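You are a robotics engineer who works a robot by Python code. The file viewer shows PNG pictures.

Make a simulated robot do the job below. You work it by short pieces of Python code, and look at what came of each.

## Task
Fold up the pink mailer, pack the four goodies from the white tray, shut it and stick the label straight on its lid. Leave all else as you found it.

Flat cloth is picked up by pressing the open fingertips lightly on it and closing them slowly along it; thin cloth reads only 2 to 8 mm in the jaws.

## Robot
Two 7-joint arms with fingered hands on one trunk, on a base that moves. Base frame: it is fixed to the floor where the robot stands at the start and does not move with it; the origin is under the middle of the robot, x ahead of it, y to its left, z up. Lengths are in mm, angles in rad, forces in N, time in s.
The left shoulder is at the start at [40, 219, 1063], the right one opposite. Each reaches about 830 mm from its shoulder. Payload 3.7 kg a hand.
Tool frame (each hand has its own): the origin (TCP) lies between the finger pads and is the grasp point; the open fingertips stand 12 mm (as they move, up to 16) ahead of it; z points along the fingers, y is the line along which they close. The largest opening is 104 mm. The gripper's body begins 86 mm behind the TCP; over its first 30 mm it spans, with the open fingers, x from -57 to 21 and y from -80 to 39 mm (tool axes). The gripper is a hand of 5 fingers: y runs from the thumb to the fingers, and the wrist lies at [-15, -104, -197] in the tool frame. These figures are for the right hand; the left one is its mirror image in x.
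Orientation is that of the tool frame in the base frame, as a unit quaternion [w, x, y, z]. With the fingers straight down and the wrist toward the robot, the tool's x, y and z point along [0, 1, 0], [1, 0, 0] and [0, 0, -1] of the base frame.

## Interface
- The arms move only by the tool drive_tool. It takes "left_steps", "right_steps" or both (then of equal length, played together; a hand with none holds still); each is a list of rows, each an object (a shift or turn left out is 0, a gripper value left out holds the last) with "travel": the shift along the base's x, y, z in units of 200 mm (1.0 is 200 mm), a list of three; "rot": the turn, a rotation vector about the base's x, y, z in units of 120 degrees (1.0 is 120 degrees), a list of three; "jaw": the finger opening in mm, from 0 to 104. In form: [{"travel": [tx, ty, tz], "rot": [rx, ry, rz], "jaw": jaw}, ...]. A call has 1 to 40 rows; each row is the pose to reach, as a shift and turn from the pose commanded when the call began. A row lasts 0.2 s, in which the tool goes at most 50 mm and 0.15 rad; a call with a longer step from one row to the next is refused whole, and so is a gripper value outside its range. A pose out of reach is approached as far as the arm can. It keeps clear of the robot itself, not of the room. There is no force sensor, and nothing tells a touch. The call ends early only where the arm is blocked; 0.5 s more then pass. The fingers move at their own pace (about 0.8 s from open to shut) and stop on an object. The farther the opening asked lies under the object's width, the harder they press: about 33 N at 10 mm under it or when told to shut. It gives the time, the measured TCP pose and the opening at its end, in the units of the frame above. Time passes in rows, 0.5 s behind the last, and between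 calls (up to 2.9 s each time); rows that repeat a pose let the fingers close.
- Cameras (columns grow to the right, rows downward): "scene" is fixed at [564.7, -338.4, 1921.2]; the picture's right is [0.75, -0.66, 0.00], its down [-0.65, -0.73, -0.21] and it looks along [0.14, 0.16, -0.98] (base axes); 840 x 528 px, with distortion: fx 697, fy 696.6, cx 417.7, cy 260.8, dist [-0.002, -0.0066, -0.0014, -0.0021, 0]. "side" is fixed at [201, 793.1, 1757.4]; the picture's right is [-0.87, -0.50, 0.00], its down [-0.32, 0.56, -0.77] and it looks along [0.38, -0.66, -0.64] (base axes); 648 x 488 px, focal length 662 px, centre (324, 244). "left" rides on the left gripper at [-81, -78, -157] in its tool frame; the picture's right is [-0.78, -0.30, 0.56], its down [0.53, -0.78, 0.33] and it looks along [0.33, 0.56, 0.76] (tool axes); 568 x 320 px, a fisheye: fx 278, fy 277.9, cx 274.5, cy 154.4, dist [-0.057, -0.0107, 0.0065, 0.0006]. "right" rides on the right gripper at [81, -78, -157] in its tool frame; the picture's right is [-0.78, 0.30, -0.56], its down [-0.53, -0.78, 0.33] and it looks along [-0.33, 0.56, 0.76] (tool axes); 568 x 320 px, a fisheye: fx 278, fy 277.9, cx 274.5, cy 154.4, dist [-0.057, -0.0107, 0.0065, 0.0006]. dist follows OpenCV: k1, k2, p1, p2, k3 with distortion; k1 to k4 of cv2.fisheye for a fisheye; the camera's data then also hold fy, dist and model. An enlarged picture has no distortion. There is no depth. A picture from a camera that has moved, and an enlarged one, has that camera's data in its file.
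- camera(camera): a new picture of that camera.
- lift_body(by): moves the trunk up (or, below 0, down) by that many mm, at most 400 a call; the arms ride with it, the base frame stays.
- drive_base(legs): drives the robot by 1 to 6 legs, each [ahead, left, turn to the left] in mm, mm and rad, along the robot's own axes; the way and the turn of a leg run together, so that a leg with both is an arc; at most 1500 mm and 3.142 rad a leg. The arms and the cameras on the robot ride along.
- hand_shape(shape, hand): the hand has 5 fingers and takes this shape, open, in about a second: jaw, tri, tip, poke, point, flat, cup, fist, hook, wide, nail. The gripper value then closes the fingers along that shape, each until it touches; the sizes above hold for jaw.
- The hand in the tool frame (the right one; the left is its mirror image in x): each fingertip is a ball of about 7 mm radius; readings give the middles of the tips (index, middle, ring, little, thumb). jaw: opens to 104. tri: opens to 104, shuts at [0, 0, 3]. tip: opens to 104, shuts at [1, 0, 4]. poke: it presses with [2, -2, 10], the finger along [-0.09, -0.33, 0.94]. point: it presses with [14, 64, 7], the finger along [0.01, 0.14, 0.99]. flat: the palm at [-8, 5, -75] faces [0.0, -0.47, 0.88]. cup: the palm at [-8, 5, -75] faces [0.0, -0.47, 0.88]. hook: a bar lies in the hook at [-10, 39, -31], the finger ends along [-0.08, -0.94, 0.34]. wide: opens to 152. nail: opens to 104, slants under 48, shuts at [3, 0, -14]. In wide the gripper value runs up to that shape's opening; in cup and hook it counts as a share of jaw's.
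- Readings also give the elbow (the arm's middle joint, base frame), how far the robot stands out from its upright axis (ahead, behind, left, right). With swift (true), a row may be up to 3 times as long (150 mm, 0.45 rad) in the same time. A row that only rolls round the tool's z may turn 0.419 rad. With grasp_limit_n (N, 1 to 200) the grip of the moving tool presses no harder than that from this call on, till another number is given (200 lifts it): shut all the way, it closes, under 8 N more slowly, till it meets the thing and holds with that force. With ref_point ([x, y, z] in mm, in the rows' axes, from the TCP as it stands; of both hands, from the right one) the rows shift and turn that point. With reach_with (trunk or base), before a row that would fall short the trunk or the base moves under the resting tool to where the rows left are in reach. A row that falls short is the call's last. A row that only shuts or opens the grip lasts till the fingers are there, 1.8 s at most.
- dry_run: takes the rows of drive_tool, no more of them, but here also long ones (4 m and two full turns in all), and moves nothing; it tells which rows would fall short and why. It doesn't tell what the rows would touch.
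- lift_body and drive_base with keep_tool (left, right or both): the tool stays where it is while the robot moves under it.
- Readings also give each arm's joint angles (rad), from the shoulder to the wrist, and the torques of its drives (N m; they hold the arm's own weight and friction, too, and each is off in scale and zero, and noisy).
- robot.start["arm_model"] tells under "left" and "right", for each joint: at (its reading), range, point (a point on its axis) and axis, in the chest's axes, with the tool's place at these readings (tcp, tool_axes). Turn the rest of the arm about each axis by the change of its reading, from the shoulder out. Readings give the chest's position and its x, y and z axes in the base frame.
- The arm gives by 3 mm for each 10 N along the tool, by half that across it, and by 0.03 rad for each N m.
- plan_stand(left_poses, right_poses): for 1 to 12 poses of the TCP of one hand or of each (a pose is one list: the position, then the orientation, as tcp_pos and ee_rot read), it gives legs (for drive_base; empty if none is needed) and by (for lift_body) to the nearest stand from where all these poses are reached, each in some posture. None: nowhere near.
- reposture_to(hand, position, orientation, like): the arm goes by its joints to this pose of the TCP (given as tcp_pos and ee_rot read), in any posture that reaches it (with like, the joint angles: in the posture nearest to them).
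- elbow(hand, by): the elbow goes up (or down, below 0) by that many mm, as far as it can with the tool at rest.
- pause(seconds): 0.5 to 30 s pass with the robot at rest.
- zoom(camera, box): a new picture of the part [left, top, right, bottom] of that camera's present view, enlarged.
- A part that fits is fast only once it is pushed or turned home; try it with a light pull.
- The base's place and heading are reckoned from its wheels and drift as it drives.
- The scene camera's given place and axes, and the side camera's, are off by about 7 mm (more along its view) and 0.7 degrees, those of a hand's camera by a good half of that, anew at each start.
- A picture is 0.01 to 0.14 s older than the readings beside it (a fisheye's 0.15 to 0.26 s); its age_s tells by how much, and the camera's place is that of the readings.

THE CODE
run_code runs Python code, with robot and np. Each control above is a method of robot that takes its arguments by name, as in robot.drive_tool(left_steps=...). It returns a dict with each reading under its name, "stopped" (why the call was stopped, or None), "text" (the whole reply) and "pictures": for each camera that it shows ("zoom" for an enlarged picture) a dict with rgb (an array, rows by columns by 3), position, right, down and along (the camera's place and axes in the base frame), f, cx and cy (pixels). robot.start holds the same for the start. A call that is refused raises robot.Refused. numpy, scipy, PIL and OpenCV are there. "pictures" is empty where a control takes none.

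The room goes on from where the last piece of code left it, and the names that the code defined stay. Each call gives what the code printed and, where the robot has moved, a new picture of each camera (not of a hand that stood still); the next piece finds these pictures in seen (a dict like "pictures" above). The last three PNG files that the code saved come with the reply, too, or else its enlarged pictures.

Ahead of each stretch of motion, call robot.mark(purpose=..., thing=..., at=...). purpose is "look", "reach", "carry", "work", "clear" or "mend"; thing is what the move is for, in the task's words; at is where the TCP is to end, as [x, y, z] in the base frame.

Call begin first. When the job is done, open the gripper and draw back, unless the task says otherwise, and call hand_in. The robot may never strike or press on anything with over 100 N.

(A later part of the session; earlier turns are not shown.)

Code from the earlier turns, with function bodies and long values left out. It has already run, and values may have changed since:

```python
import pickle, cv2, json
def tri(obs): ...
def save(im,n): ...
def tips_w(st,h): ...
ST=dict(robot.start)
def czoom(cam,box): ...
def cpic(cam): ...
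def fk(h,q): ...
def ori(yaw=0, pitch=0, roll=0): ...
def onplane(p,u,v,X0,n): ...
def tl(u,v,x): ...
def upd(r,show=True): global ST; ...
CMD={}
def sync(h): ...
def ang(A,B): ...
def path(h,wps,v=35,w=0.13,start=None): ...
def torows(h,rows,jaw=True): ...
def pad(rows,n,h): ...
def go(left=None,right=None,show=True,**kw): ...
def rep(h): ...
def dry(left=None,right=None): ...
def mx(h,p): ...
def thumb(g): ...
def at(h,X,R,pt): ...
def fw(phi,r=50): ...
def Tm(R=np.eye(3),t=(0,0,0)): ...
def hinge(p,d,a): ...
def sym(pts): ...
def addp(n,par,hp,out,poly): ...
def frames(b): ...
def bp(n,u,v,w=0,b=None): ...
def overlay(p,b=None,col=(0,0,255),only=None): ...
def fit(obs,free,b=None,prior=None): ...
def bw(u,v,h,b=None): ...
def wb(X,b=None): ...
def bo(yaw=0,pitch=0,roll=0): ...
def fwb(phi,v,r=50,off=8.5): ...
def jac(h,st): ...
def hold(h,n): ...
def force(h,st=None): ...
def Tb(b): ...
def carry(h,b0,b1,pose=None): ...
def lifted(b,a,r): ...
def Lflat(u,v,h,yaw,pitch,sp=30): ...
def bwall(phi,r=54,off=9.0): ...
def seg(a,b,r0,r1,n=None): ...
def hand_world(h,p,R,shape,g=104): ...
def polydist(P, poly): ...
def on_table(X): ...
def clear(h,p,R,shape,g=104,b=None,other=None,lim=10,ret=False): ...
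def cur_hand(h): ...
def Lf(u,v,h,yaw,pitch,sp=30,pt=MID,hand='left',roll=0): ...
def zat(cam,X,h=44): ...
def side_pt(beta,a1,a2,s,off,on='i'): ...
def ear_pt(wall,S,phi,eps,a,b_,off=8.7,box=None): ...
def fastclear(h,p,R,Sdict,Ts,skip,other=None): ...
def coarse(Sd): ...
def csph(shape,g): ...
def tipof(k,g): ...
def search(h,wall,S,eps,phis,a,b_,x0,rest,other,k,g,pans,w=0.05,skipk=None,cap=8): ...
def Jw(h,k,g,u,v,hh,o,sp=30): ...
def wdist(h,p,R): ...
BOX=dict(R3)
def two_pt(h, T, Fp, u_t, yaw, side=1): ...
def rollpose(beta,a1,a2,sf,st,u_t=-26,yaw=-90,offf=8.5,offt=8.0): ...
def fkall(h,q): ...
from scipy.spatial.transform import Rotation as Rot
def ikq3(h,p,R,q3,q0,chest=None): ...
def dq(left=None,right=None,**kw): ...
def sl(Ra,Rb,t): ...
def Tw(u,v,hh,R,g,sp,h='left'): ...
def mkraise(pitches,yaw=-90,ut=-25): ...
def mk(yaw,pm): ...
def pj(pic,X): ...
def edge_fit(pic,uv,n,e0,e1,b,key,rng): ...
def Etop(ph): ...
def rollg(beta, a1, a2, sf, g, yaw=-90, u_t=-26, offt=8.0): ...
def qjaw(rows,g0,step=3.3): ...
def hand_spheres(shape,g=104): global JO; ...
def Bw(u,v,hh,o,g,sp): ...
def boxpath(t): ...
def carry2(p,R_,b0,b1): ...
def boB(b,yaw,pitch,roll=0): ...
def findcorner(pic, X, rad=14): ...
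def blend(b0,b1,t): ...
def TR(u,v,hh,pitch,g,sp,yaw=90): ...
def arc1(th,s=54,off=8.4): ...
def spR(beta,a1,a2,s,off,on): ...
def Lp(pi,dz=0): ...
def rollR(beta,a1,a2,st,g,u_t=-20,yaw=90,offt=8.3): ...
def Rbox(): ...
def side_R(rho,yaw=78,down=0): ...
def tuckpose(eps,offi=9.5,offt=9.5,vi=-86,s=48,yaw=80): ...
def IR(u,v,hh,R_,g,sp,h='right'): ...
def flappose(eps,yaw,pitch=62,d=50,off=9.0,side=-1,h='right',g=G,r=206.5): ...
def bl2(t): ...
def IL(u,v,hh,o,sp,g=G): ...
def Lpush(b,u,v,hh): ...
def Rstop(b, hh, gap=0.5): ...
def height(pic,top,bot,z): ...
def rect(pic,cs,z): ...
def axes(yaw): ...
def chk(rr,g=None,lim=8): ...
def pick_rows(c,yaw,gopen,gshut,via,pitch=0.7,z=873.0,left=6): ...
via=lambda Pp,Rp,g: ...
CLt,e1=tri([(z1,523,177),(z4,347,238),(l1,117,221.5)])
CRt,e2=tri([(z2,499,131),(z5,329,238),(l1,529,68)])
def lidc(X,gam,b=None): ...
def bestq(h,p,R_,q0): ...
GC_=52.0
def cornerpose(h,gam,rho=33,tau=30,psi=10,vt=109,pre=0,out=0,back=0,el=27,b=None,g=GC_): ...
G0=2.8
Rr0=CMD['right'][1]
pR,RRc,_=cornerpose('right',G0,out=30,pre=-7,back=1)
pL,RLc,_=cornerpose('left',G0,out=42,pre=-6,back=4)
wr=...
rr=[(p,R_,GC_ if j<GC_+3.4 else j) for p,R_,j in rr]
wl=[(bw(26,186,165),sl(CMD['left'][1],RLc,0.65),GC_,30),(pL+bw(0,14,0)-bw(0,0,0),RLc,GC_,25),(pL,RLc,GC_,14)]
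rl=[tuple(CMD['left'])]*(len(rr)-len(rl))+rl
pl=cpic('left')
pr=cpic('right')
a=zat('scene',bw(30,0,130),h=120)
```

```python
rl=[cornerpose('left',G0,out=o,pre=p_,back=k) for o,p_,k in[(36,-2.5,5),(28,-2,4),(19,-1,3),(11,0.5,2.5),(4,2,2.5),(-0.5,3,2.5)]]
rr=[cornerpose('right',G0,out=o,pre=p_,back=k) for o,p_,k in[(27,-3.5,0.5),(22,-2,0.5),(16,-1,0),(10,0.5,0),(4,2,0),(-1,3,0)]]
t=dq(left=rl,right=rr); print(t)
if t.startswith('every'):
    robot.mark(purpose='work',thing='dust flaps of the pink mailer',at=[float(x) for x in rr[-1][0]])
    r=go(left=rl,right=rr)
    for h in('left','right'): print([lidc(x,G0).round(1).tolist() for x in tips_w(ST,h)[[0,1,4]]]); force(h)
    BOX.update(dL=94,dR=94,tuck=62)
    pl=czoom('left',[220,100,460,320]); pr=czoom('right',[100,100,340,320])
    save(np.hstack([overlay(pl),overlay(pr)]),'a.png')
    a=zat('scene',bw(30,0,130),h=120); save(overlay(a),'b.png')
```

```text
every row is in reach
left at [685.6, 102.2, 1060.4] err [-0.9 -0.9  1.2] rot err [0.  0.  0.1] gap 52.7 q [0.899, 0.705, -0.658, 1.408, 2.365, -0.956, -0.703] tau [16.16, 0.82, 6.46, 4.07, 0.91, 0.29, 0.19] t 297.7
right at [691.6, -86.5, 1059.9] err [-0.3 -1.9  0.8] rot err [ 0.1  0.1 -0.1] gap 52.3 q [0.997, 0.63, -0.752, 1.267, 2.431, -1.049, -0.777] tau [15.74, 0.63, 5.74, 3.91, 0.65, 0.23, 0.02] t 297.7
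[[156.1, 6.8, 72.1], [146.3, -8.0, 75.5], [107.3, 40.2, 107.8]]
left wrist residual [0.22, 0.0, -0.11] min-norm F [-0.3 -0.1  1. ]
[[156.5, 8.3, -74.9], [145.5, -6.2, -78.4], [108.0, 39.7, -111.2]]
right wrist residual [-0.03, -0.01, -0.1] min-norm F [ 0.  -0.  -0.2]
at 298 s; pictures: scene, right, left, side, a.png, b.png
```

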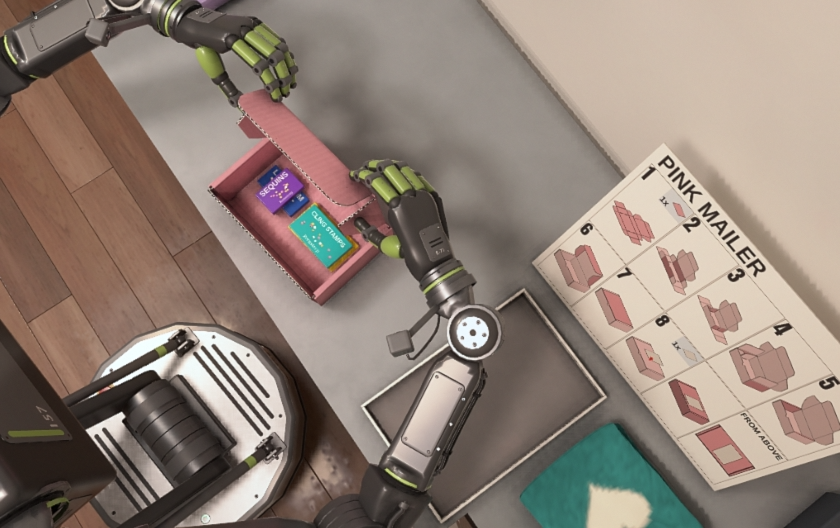

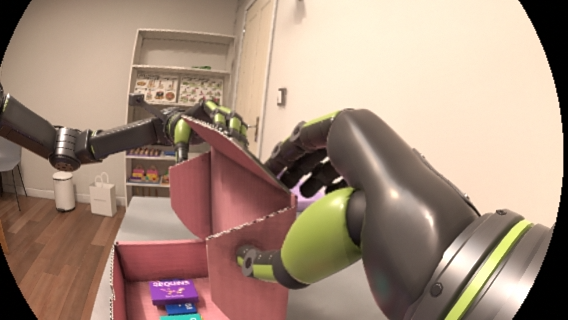

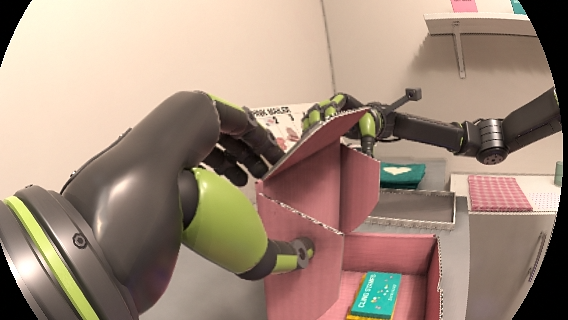

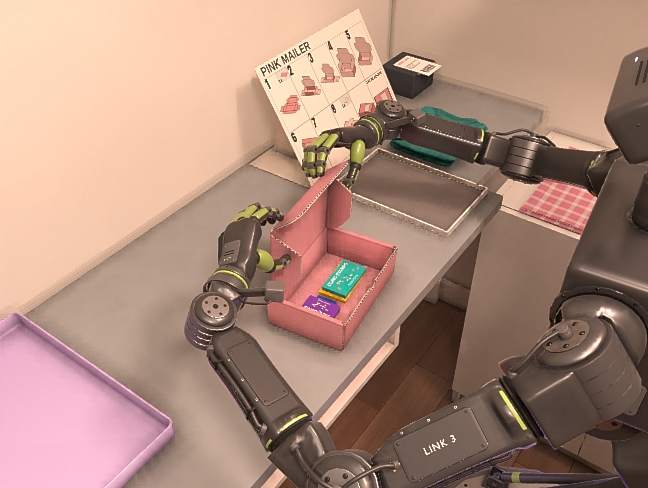

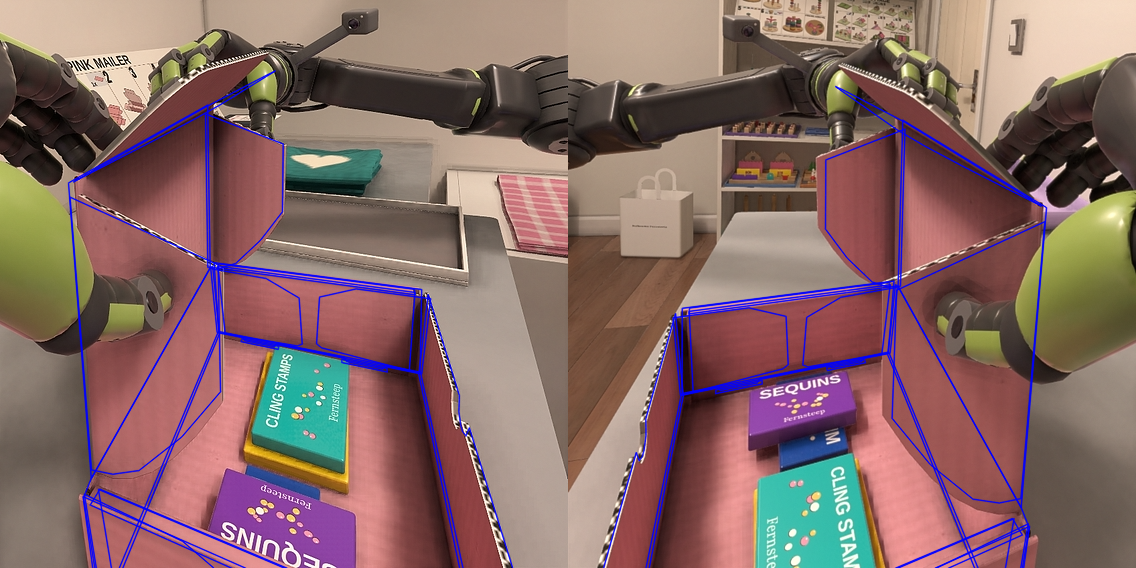

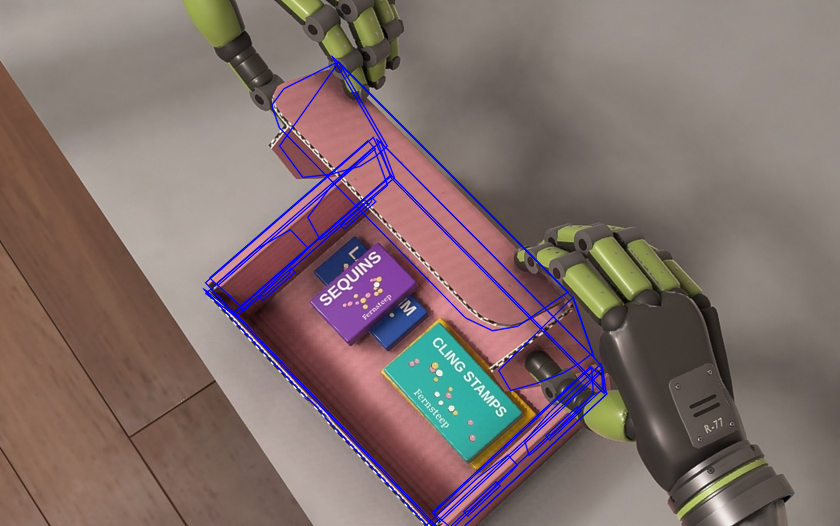

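```python
obs=[(pl,286,144,'dR',(260,-164,0)),(pl,286,213,'dR',(206.5,-164,0)),(pr,818-568,155,'dL',(260,164,0)),(pr,818-568,226,'dL',(206.5,164,0)),(pl,211,264,'dL',(260,164,-1.2)),(pr,880-568,284,'dR',(260,-164,-1.2)),(a,271,146,'dL',(260,164,-1.2)),(a,491,371,'dR',(260,-164,-1.2)),(pl,76,180,'lid',(287.7,105,-1.2)),(pr,1041-568,205,'lid',(287.7,-105,-1.2)),(pl,80,497,'oL',(76,185,-2)),(pr,1037-568,535,'oR',(76,-185,-2)),(pl,425,294,'F',(-142.4,-113.5,-1.2)),(pr,674-568,317,'F',(-142.4,113.5,-1.2)),(pl,268,56,'tuck',(349.8,79,-1.2)),(pr,840-568,66,'tuck',(349.8,-79,-1.2))]
b=fit(obs,['x','y','yaw','lid','dL','dR','tuck','F'])
save(np.hstack([overlay(pl,b),overlay(pr,b)]),'a.png'); save(overlay(a,b),'b.png')
```

```text
{'x': np.float64(633.7), 'y': np.float64(5.1), 'yaw': np.float64(2.4), 'lid': np.float64(4.8), 'dL': np.float64(89.8), 'dR': np.float64(99.3), 'tuck': np.float64(46.7), 'F': np.float64(90.5)} res [ 1.   0.7  2.9  1.6  6.1  2.2  0.9  0.2  0.6  1.6  3.8  4.2  1.3  2.
 23.7 28.2]
at 298 s; pictures: a.png, b.png
```

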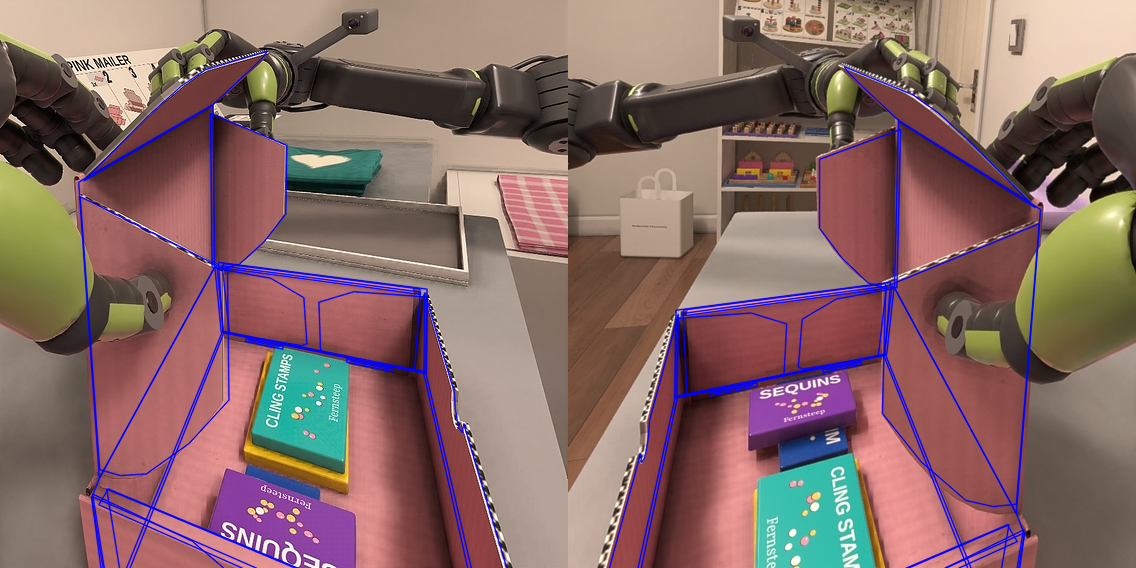

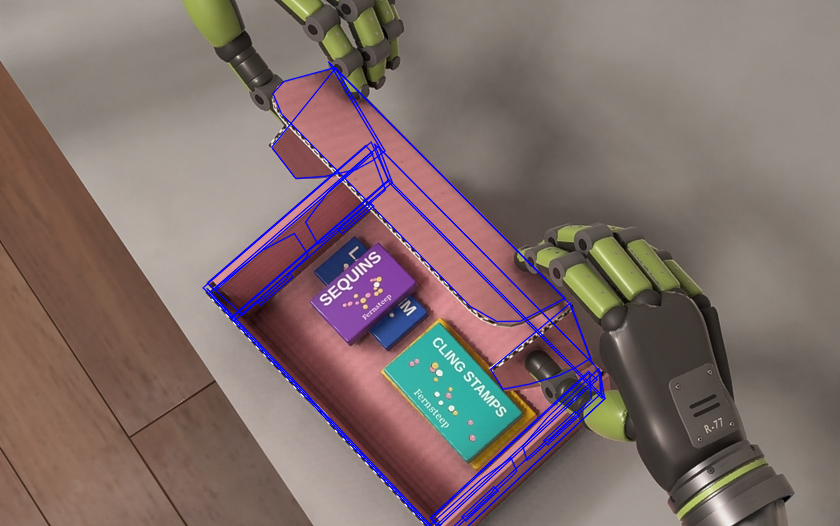

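```python
BOX.update(x=635.5,y=5.1,yaw=2.4,lid=5.6,dL=90,dR=99,tuck=47,F=88)
def both(gam,pre,vL=107.5,vR=109,bk=0): return cornerpose('left',gam,pre=pre,vt=vL,back=1.5+bk),cornerpose('right',gam,pre=pre,vt=vR,back=bk)
seq_=[both(g_,p_) for g_,p_ in[(5,4),(9,5),(14,5),(19,5),(24,5),(27,5)]]
rl=[s[0] for s in seq_]; rr=[s[1] for s in seq_]
print(wb(CMD['left'][0]),wb(rl[0][0]),wb(CMD['right'][0]),wb(rr[0][0]))
t=dq(left=rl,right=rr); print(t)
if t.startswith('every'):
    robot.mark(purpose='work',thing='lid of the pink mailer',at=[float(x) for x in rr[-1][0]])
    r=go(left=rl,right=rr)
    for h in('left','right'): print([lidc(x,27).round(1).tolist() for x in tips_w(ST,h)[[0,1,4]]]); force(h)
    BOX.update(lid=28.7,dL=94,dR=94,tuck=55)
    pl=czoom('left',[220,100,460,320]); pr=czoom('right',[100,100,340,320])
    save(np.hstack([overlay(pl),overlay(pr)]),'a.png')
    a=zat('scene',bw(10,0,110),h=120); save(overlay(a),'b.png')
```

```text
[ 55.1  95.8 196.9] [ 47.1  93.1 194.9] [ 52.6 -92.  196.8] [ 45.6 -94.6 194.7]
every row is in reach
left at [631.4, 98.4, 1037.4] err [-1.6  0.2  2.1] rot err [-0.3 -0.   0.1] gap 52.2 q [0.623, 0.74, -0.482, 1.667, 2.37, -0.897, -1.138] tau [12.81, 2.19, 5.48, 3.54, 0.46, 0.18, 0.11] t 299.4
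right at [641.1, -89.3, 1036.2] err [1.6 0.2 1.6] rot err [ 0.1 -0.1  0.1] gap 52.3 q [0.728, 0.688, -0.562, 1.538, 2.419, -1.007, -1.187] tau [13.46, 2.83, 5.24, 2.75, 0.35, 0.18, -0.01] t 299.4
[[155.8, 8.5, 72.4], [146.1, -6.4, 75.8], [107.4, 39.8, 107.2]]
left wrist residual [-0.2, -0.09, -0.18] min-norm F [-0.   0.  -1.2]
[[154.3, 6.2, -73.6], [143.8, -7.5, -77.4], [104.7, 39.1, -109.5]]
right wrist residual [-0.31, -0.07, -0.12] min-norm F [ 0.2 -0.1 -1.6]
at 299 s; pictures: scene, right, left, side, a.png, b.png
```

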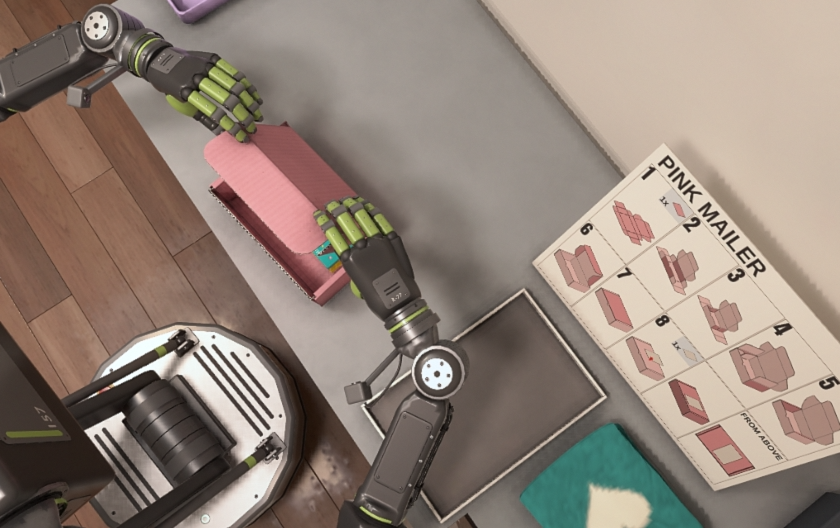

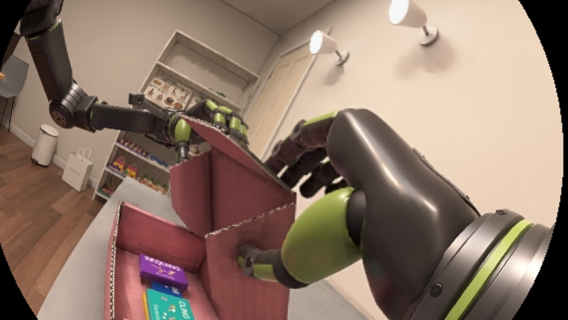

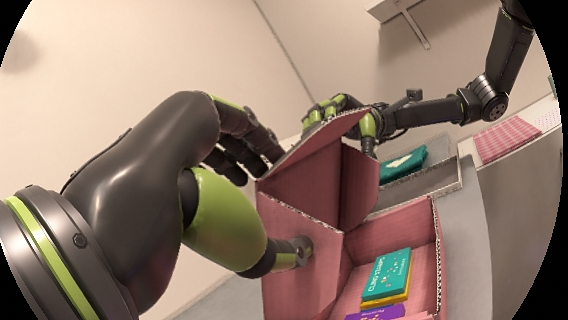

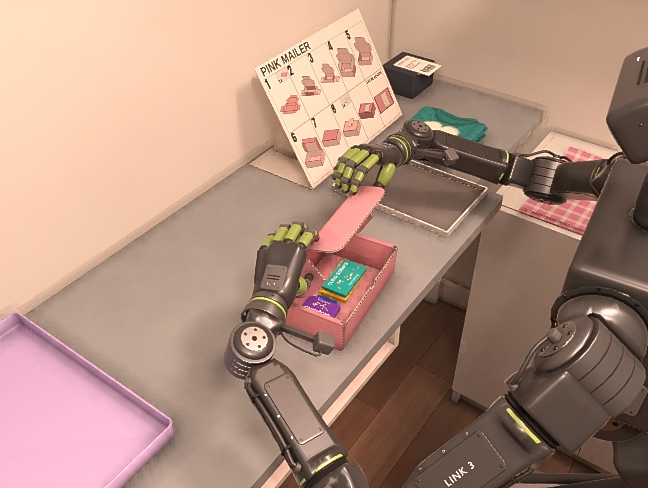

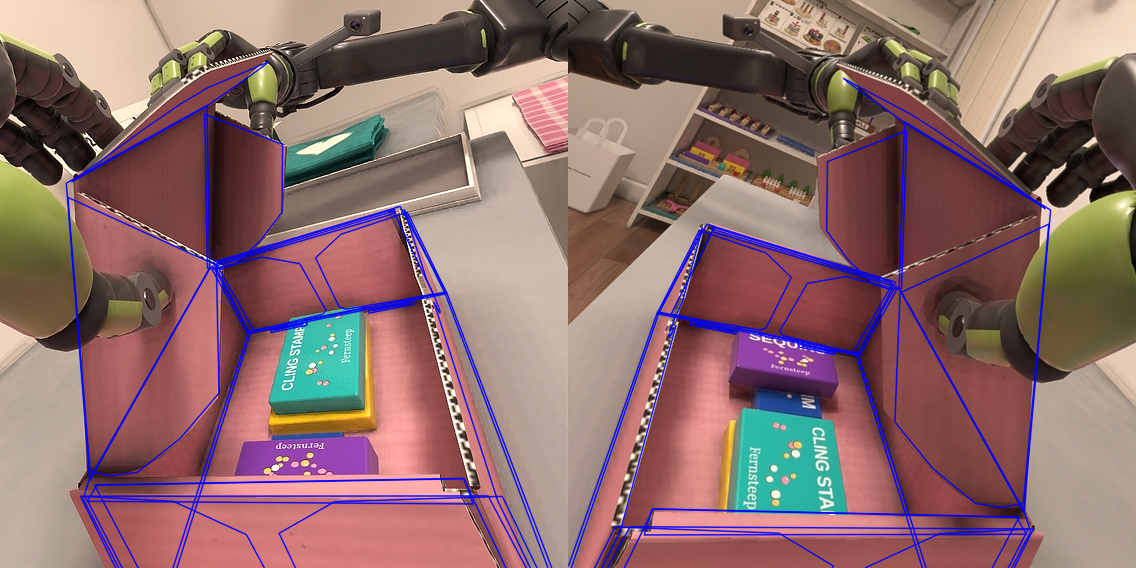

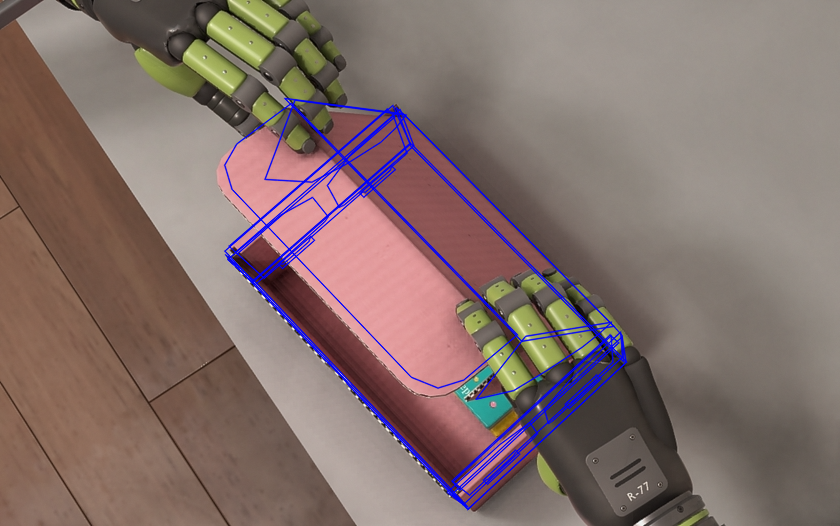

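```python
seq_=[both(g_,5) for g_ in(31,36,41,45,47)]
rl=[s[0] for s in seq_]; rr=[s[1] for s in seq_]
t=dq(left=rl,right=rr); print(t)
if t.startswith('every'):
    robot.mark(purpose='work',thing='lid of the pink mailer',at=[float(x) for x in rr[-1][0]])
    r=go(left=rl,right=rr)
    print(ST['left_elbow'],ST['right_elbow'])
    for h in('left','right'): print([wb(x).round(1).tolist() for x in tips_w(ST,h)[[0,1,4]]]); force(h)
    BOX.update(lid=51.5,dL=92,dR=96,tuck=48,x=636.3)
    pl=czoom('left',[240,100,480,320]); pr=czoom('right',[80,100,320,320])
    save(np.hstack([overlay(pl),overlay(pr)]),'a.png')
    a=zat('scene',bw(-10,0,110),h=120); save(overlay(a),'b.png'); s_=zat('side',bw(-10,0,90),h=90); save(overlay(s_),'c.png')
```

```text
every row is in reach
left at [600.9, 95.7, 1003.8] err [-0.6 -1.2  1. ] rot err [0.  0.2 0.3] gap 51.8 q [0.419, 0.7, -0.354, 1.758, 2.363, -0.951, -1.546] tau [12.88, 2.61, 5.34, 4.96, 1.06, 0.15, 0.37] t 300.9
right at [609.5, -91.7, 1002.3] err [ 1.2 -0.9  0.6] rot err [-0.1  0.  -0.1] gap 51.8 q [0.531, 0.672, -0.442, 1.635, 2.419, -1.056, -1.59] tau [10.78, 3.38, 5.18, 2.89, 0.27, 0.25, -0.01] t 300.9
[298.1, 418.8, 934.4] [324.0, -413.2, 943.0]
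[[-39.0, 71.7, 165.2], [-22.7, 74.2, 171.0], [-26.1, 106.5, 110.4]]
left wrist residual [0.36, -0.06, 0.09] min-norm F [-0.8 -0.1  1.7]
[[-39.0, -74.2, 165.6], [-21.7, -78.4, 169.3], [-25.2, -110.7, 108.7]]
right wrist residual [-0.41, 0.06, -0.11] min-norm F [ 0.7 -0.1 -1.9]
at 301 s; pictures: scene, right, left, side, a.png, b.png, c.png
```

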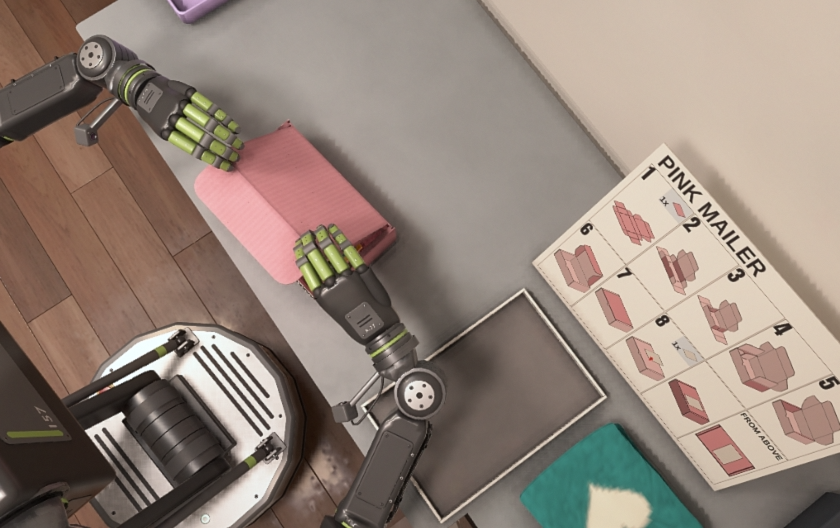

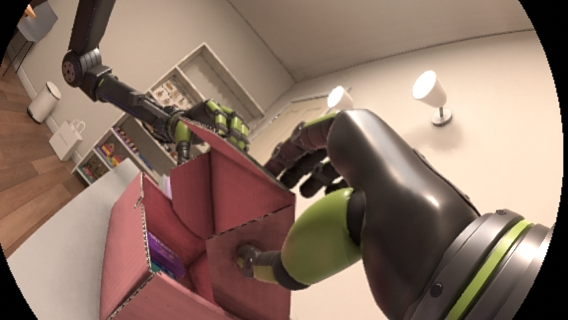

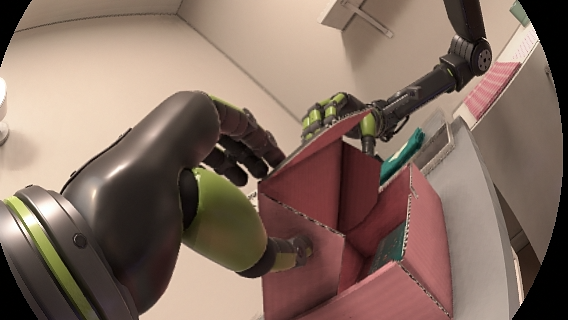

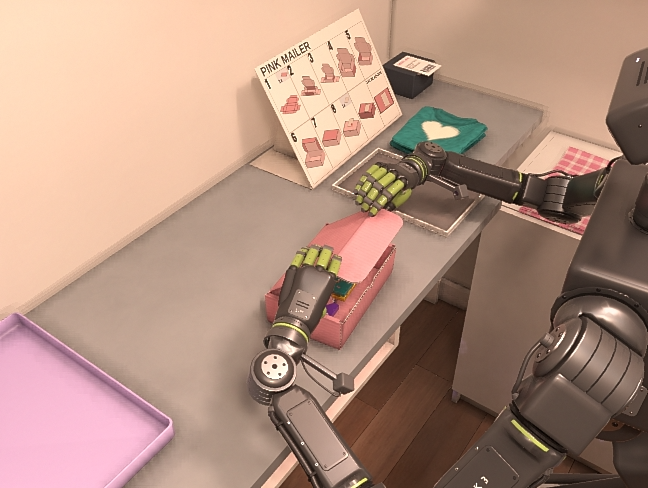

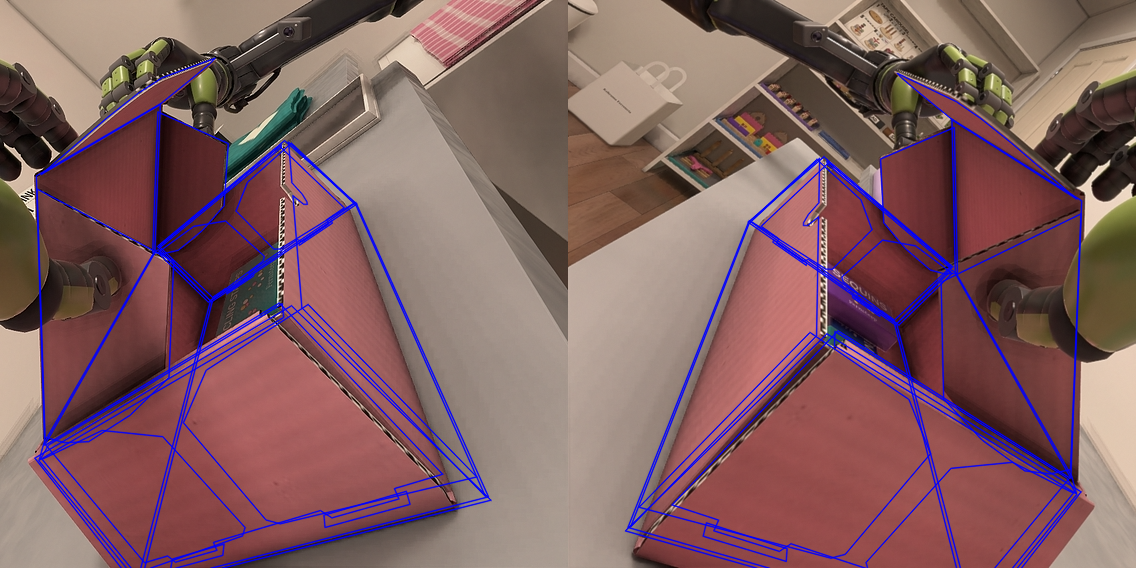

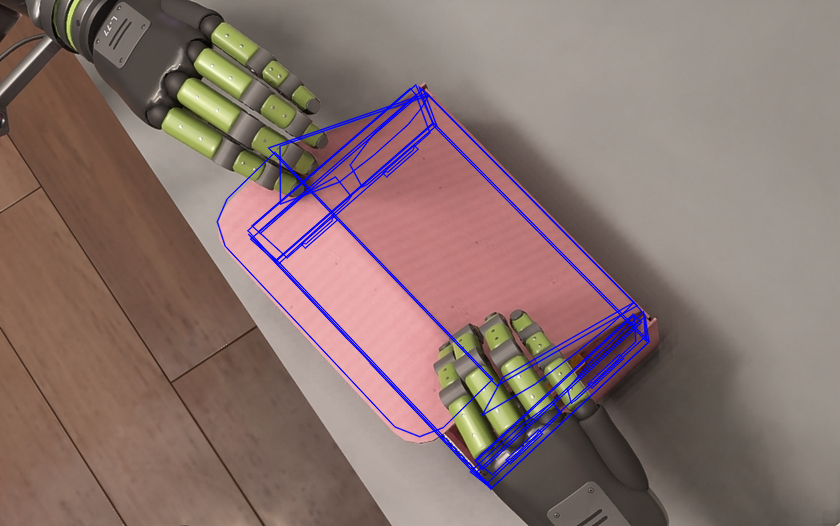

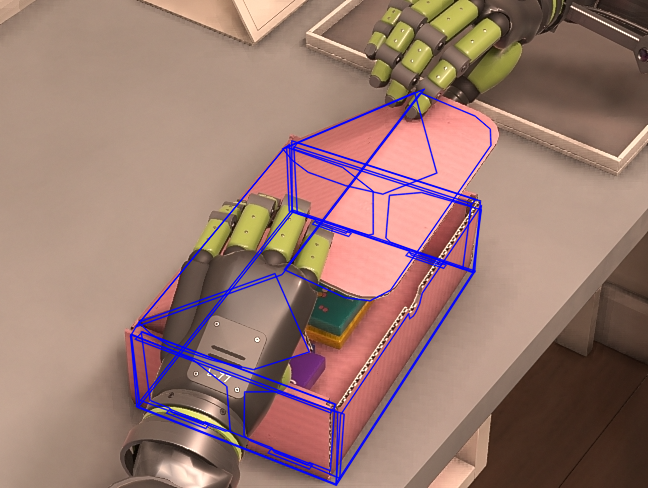

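```python
obs=[(pl,453,503,'base',(-76,115,-1.2)),(pr,638-568,546,'base',(-76,-115,-1.2)),(pl,346,204,'base',(-76,-115,-1.2)),(pr,761-568,221,'base',(-76,115,-1.2)),
(pl,29,461,'oL',(76,185,-2)),(pr,1093-568,503,'oR',(76,-185,-2)),(pl,280,318,'F',(-142.4,113.5,-1.2)),(pr,829-568,351,'F',(-142.4,-113.5,-1.2)),(pl,286,146,'F',(-142.4,-113.5,-1.2)),(pr,824-568,165,'F',(-142.4,113.5,-1.2)),
(pl,37,174,'lid',(287.7,105,-1.2)),(pr,1083-568,196,'lid',(287.7,-105,-1.2)),(pl,213,58,'tuck',(343,94,-1.2)),(pr,897-568,72,'tuck',(343,-94,-1.2)),
(a,660,343,'base',(76,-118.4,-1.2)),(s_,333,480,'base',(-76,116,-1.2)),(s_,127,331,'oL',(76,185,-2)),(a,427,86,'B',(144.5,113.5,-1.2))]
b=fit(obs,['x','y','yaw','pitch','z','B','lid','tuck','F'])
save(np.hstack([overlay(pl,b),overlay(pr,b)]),'a.png'); save(overlay(a,b),'b.png'); save(overlay(s_,b),'c.png')
```

```text
{'x': np.float64(641.9), 'y': np.float64(2.5), 'yaw': np.float64(2.0), 'pitch': np.float64(-0.4), 'z': np.float64(862.6), 'B': np.float64(93.7), 'lid': np.float64(46.8), 'tuck': np.float64(58.0), 'F': np.float64(89.8)} res [ 3.7  0.4  3.4  6.3  1.5  0.1  2.1  0.7  2.   1.2  2.5  1.8 26.2 30.8
  0.3  3.   2.8  3.9]
at 301 s; pictures: a.png, b.png, c.png
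```

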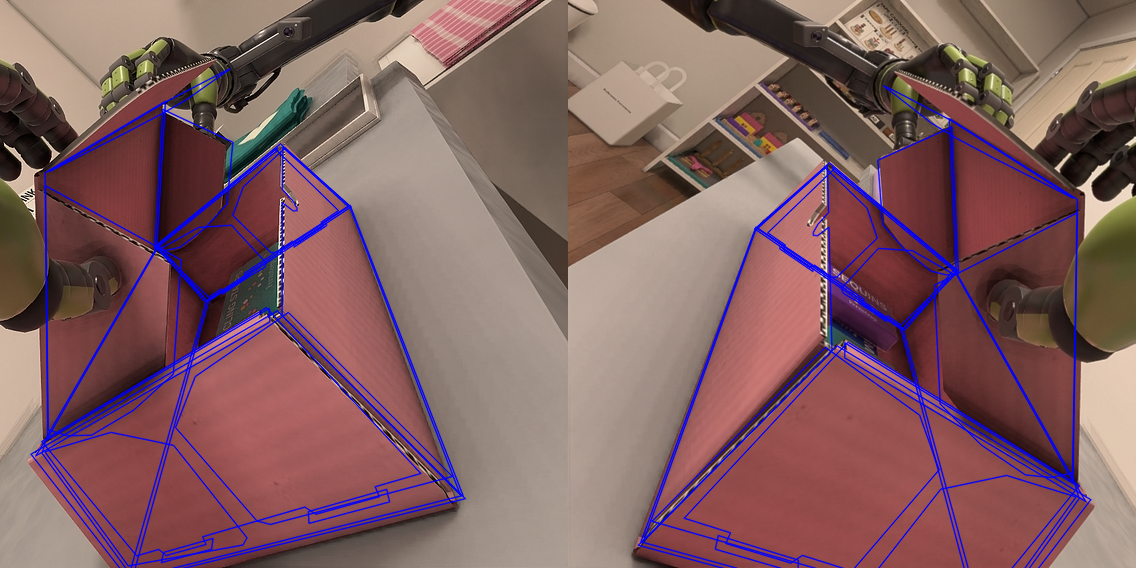

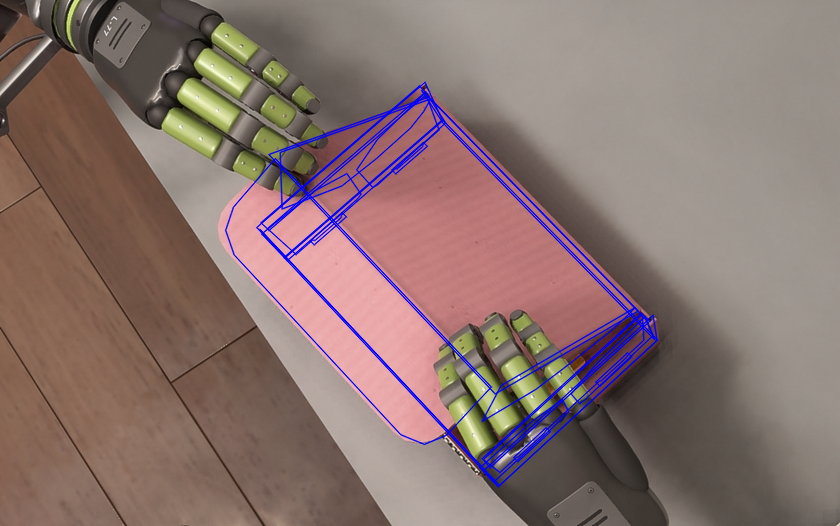

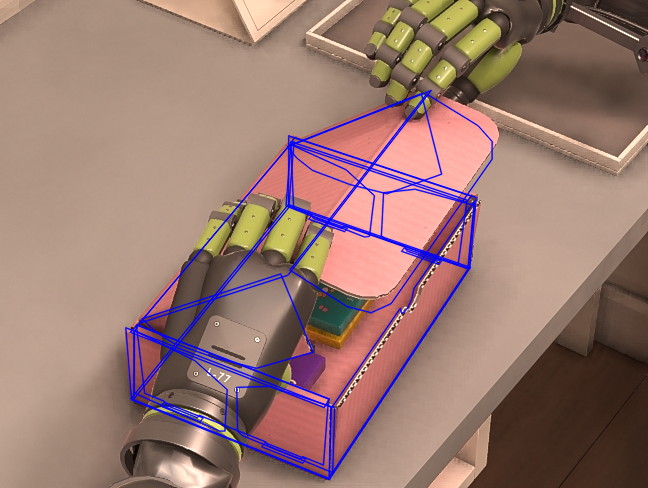

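```python
obs[12]=(pl,213,58,'tuck',(349.8,-79,-1.2)); obs[13]=(pr,897-568,72,'tuck',(349.8,79,-1.2))
obs+=[(a,217,221,'tuck',(343,94,-1.2)),(s_,499,140,'tuck',(349.8,-79,-1.2))]
b=fit(obs,['x','y','yaw','B','lid','tuck','F'])
save(np.hstack([overlay(pl,b),overlay(pr,b)]),'a.png'); save(overlay(a,b),'b.png'); save(overlay(s_,b),'c.png')
print('hinge',wb(bp('lid',144.5,0,-1.2,b=b),b),'fold',wb(bp('lid',287.7,0,-1.2,b=b),b),'front top',wb(bp('F',-142.4,50,0,b=b),b))
for n,o in {'FL top':[(pl,280,318),(pr,824-568,165),(s_,335,405)],'FR top':[(pl,286,146),(pr,829-568,351),(s_,478,205)],'FL bot':[(pl,453,503),(pr,761-568,221),(s_,333,480)]}.items():
    X,e=tri(o); print(n,wb(X,b).round(1),e)
```

```text
{'x': np.float64(642.0), 'y': np.float64(2.5), 'yaw': np.float64(2.0), 'B': np.float64(93.2), 'lid': np.float64(46.8), 'tuck': np.float64(47.4), 'F': np.float64(89.3)} res [3.6 0.5 3.2 6.  0.6 0.9 2.1 1.  2.2 1.5 0.2 2.  2.5 0.9 0.5 3.1 3.  2.8
 1.6 3.8]
hinge [72.1 -0.  67.1] fold [-37.5  -0.  159. ] front top [-75.6  50.   65.1]
FL top [-76.4 111.6  64.6] [2.5, 1.5, 1.8]
FR top [ -77.6 -113.4   63.4] [0.3, 1.9, 1.7]
FL bot [-76.9 118.7   3.4] [2.6, 1.1, 3.5]
at 301 s; pictures: a.png, b.png, c.png
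```

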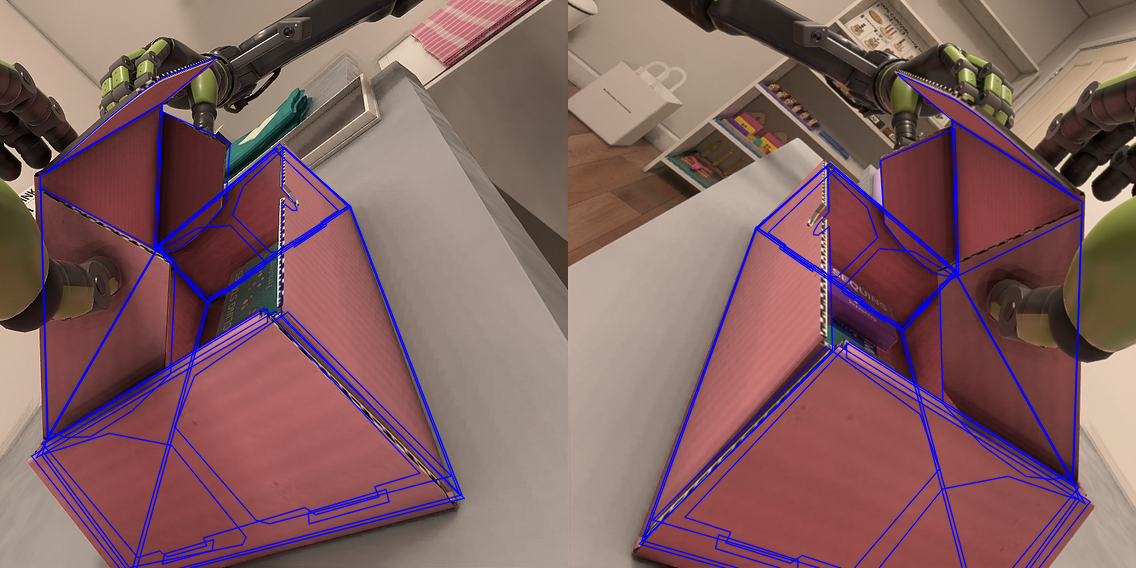

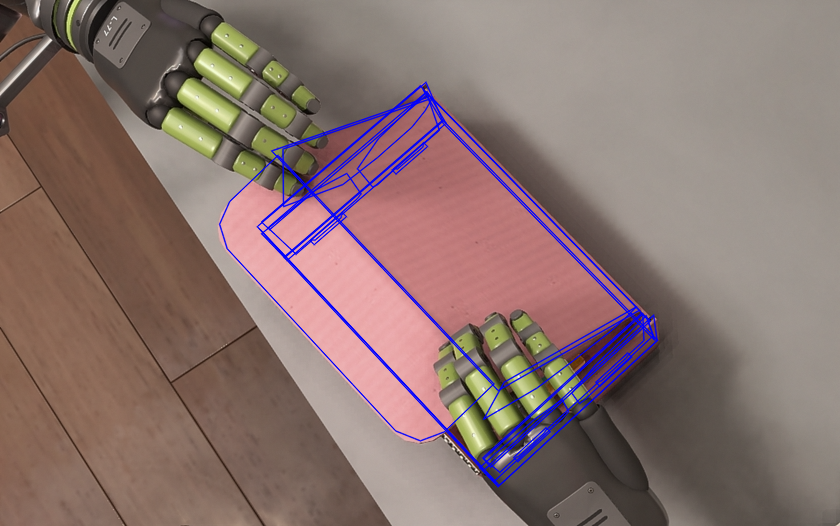

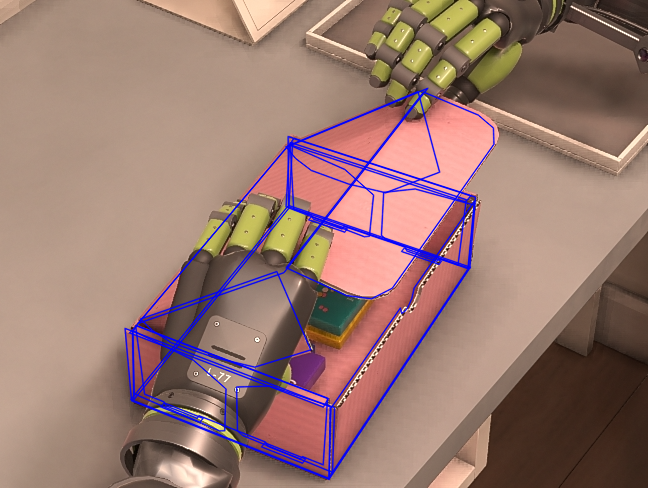

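```python
BOX.update(b); BOX.update(dL=90,dR=90)
TL=np.array([wb(x) for x in tips_w(ST,'left')]); print(TL.round(1))
pL0,RL0,_=CMD['left']; I0=pL0+RL0@mx('left',tipof('i',52)); T0=pL0+RL0@mx('left',tipof('t',52)); print(wb(I0),wb(T0))
def twopt(h,I,T,Rref):
    from scipy.optimize import brentq
    g=brentq(lambda g:np.linalg.norm(tipof('i',g)-tipof('t',g))-np.linalg.norm(I-T),5,104)
    a_=Rref@mx(h,tipof('i',g)-tipof('t',g)); c_=I-T; ax=np.cross(a_,c_); an=np.arctan2(np.linalg.norm(ax),a_@c_)
    R_=Rot.from_rotvec(ax/max(np.linalg.norm(ax),1e-9)*an).as_matrix()@Rref
    return at(h,T,R_,tipof('t',g)),R_,g
up=np.array([0,0,1.]); dv=bw(0,1,0)-bw(0,0,0)
rl=[twopt('left',I0+dv*k+up*z_,bw(-30,v_,h_),RL0) for v_,h_,k,z_ in[(113,103,0,0.5),(114.5,94,0,0.5),(114.5,85,0,0.5),(114,77,0,0.5),(113.5,69,0,0.5)]]
for l in rl: print(round(l[2],1),wb(l[0]+l[1]@mx('left',[-15,-104,-197])).round(0),clear('left',l[0],l[1],'jaw',l[2],lim=6))
GT=70.0; VT=22
def Tp(u,hh,pitch,v=VT,yaw=5): R_=bo(yaw,pitch); return at('right',bw(u,v,hh),R_,tipof('t',GT)),R_,GT
pR0,RR0,_=CMD['right']; pS,RS,_=Tp(-84.5,166,12)
wr=[(pR0-dv*14+up*8,RR0,58,16),(bw(-45,-100,185),sl(RR0,RS,0.3),GT,36),(bw(-46,-45,200),sl(RR0,RS,0.72),GT,36),(pS+up*14-dv*6,RS,GT,34),(pS,RS,GT,14)]
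rr=qjaw(path('right',wr,w=0.14),52); rr=[(p,R_,GT if j>GT-3.4 else j) for p,R_,j in rr]
oth=hand_world('left',rl[-1][0],rl[-1][1],'jaw',rl[-1][2])
for i,r_ in enumerate(rr): print(i,wb(r_[0]).round(0),round(r_[2]),round(wdist('right',r_[0],r_[1])),clear('right',r_[0],r_[1],'jaw',r_[2],other=oth,lim=14))
arc=[(-84,158,12,50,50),(-83,150,12,50.5,60),(-78,136.5,12,51.5,75),(-71.4,123.6,12,53,90),(-67,114,12,55,99),(-69,101,12,60,100),(-71,89,12,66,99),(-78,87,6,73,92),(-88,87,0,80,88)]
for u,hh,pi_,ga,t_ in arc:
    bb=dict(BOX); bb.update(B=90,lid=ga,tuck=t_); p,R_,g=Tp(u,hh,pi_); print(u,hh,clear('right',p,R_,'jaw',g,b=bb,other=oth,lim=12))
print(dq(left=pad(rl,len(rr),'left'),right=rr))
```

```text
[[-45.9  74.2 165.2]
 [-29.6  76.9 171. ]
 [-15.9  83.3 178. ]
 [ -6.2  94.4 187.6]
 [-33.3 109.1 110.4]]
[-46.1  75.5 165.4] [-32.4 110.1 110.5]
60.8 [-60. 319. 135.] i/tuck:-1 t/dL:0 i/lid:2 m/lid:5 m/tuck:5
69.4 [-60. 320. 122.] i/tuck:-1 t/dL:2 i/lid:2 m/lid:5 m/tuck:5
77.5 [-60. 319. 108.] i/tuck:-1 t/dL:2 i/lid:2 m/lid:5 m/tuck:5
84.6 [-60. 318.  96.] i/tuck:-1 t/sL:0 t/oL:0 t/dL:1 t/iL:2 i/lid:2 m/lid:5 m/tuck:5
91.8 [-60. 317.  85.] t/sL:-8 t/oL:-6 t/iL:-3 t/eFL:-1 i/tuck:-1 t/dL:2 i/lid:2 m/lid:5 m/tuck:5
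0 [ -37. -106.  147.] 58 449 i/tuck:8 t/dR:9 i/lid:9 m/lid:13 m/tuck:13
1 [ -38. -105.  158.] 61 419 t/dR:11
2 [ -41. -104.  170.] 65 386 t/dR:12
3 [ -44. -102.  181.] 70 356 
4 [-45. -98. 187.] 70 330 t/tuck:12
5 [-46. -91. 191.] 70 307 t/tuck:5
6 [-46. -81. 195.] 70 289 t/tuck:3
7 [-46. -68. 198.] 70 279 t/tuck:9
8 [-46. -53. 200.] 70 277 t/tuck:14
9 [-46. -38. 200.] 70 285 
10 [-45. -16. 198.] 70 304 
11 [-44.   7. 195.] 70 331 
12 [-44.  20. 190.] 70 356 
13 [-44.  26. 177.] 70 356 t/tuck:4
-84 158 t/tuck:-1
-83 150 t/tuck:0
-78 136.5 t/tuck:0
-71.4 123.6 t/tuck:-0 i/lid:10 m/lid:11
-67 114 t/tuck:-1 i/lid:8 m/lid:8
-69 101 t/tuck:-2 i/lid:3 m/lid:4 r/lid:8
-71 89 t/tuck:-3 i/lid:-0 m/lid:-0 r/lid:4 t/lid:12
-78 87 i/lid:-3 m/lid:-3 r/lid:1 t/tuck:2 t/lid:9
-88 87 m/lid:-4 i/lid:-4 r/lid:-0
every row is in reach
at 301 s; pictures: scene, side
```

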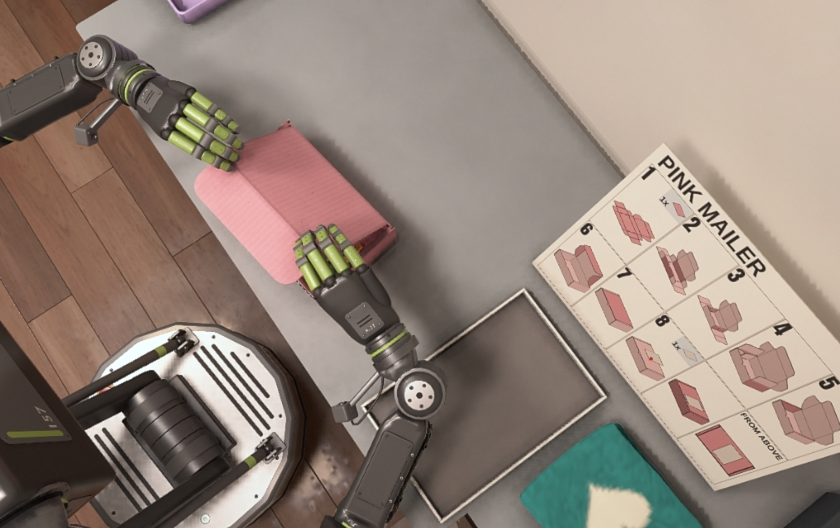

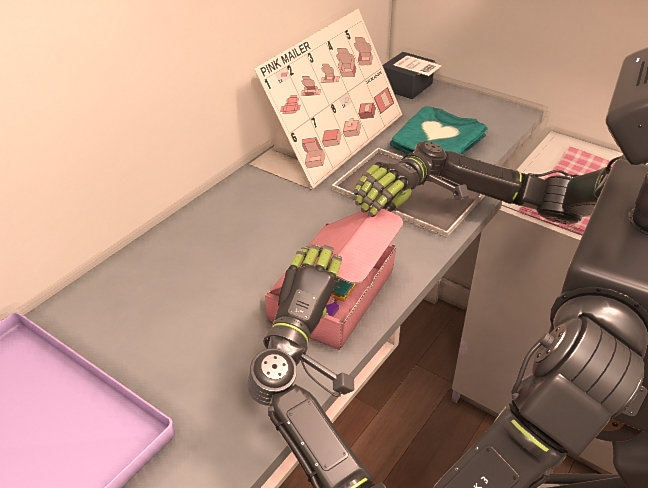

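```python
wr=[(pR0-dv*16+up*8,RR0,58,16),(bw(-45,-112,190),sl(RR0,RS,0.3),GT,36),(bw(-46,-52,210),sl(RR0,RS,0.72),GT,36),(pS+up*17-dv*6,RS,GT,34),(pS,RS,GT,16)]
rr=qjaw(path('right',wr,w=0.14),52); rr=[(p,R_,GT if j>GT-3.4 else j) for p,R_,j in rr]
for i,r_ in enumerate(rr): print(i,round(wdist('right',r_[0],r_[1])),clear('right',r_[0],r_[1],'jaw',r_[2],other=oth,lim=12))
t=dq(left=pad(rl,len(rr),'left'),right=rr); print(t)
if t.startswith('every'):
    robot.mark(purpose='reach',thing='tuck flap of the pink mailer',at=[float(x) for x in rr[-1][0]])
    r=go(left=rl,right=rr)
    print(ST['left_elbow'],ST['right_elbow'])
    for h in('left','right'): print([wb(x).round(1).tolist() for x in tips_w(ST,h)[[0,1,4]]]); force(h)
    pl=czoom('left',[240,70,490,320]); save(cv2.resize(overlay(pl),None,fx=2,fy=2),'a.png')
    a=zat('scene',bw(-10,0,110),h=120); save(overlay(a),'b.png'); s_=zat('side',bw(-10,0,90),h=90); save(overlay(s_),'c.png')
```

```text
0 450 i/tuck:7 i/lid:9 t/dR:10 m/lid:12 m/tuck:12
1 423 
2 391 
3 360 
4 334 
5 310 
6 291 
7 280 
8 277 
9 285 
10 304 
11 332 
12 357 
13 356 t/tuck:4
every row is in reach
left at [601.6, 99.9, 982.7] err [-1.3  1.2  1.1] rot err [-0.1  0.1  0.3] gap 92.8 q [0.333, 0.592, -0.305, 1.635, 2.491, -1.049, -1.7] tau [10.63, 3.8, 5.2, 5.0, 0.65, -0.13, 0.26] t 304.7
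right at [597.3, 25.5, 1039.7] err [-0.1 -1.   0.3] rot err [ 0.  -0.1 -0.1] gap 70.2 q [1.485, 0.269, -1.276, 2.046, 0.731, -1.812, 1.403] tau [14.53, -1.04, 7.09, 0.11, -0.95, 0.22, 0.07] t 304.7
[287.0, 391.7, 902.5] [490.8, -288.1, 1132.2]
[[-46.4, 76.2, 166.8], [-30.7, 80.1, 170.5], [-30.3, 114.1, 70.5]]
left wrist residual [-0.09, -0.14, -0.02] min-norm F [-0.6 -0.2 -0.6]
[[-2.6, 34.2, 181.8], [-1.8, 17.8, 182.6], [-84.1, 20.6, 164.7]]
right wrist residual [-0.11, 0.11, -0.03] min-norm F [0.3 0.5 0.4]
at 305 s; pictures: scene, right, left, side, a.png, b.png, c.png
```

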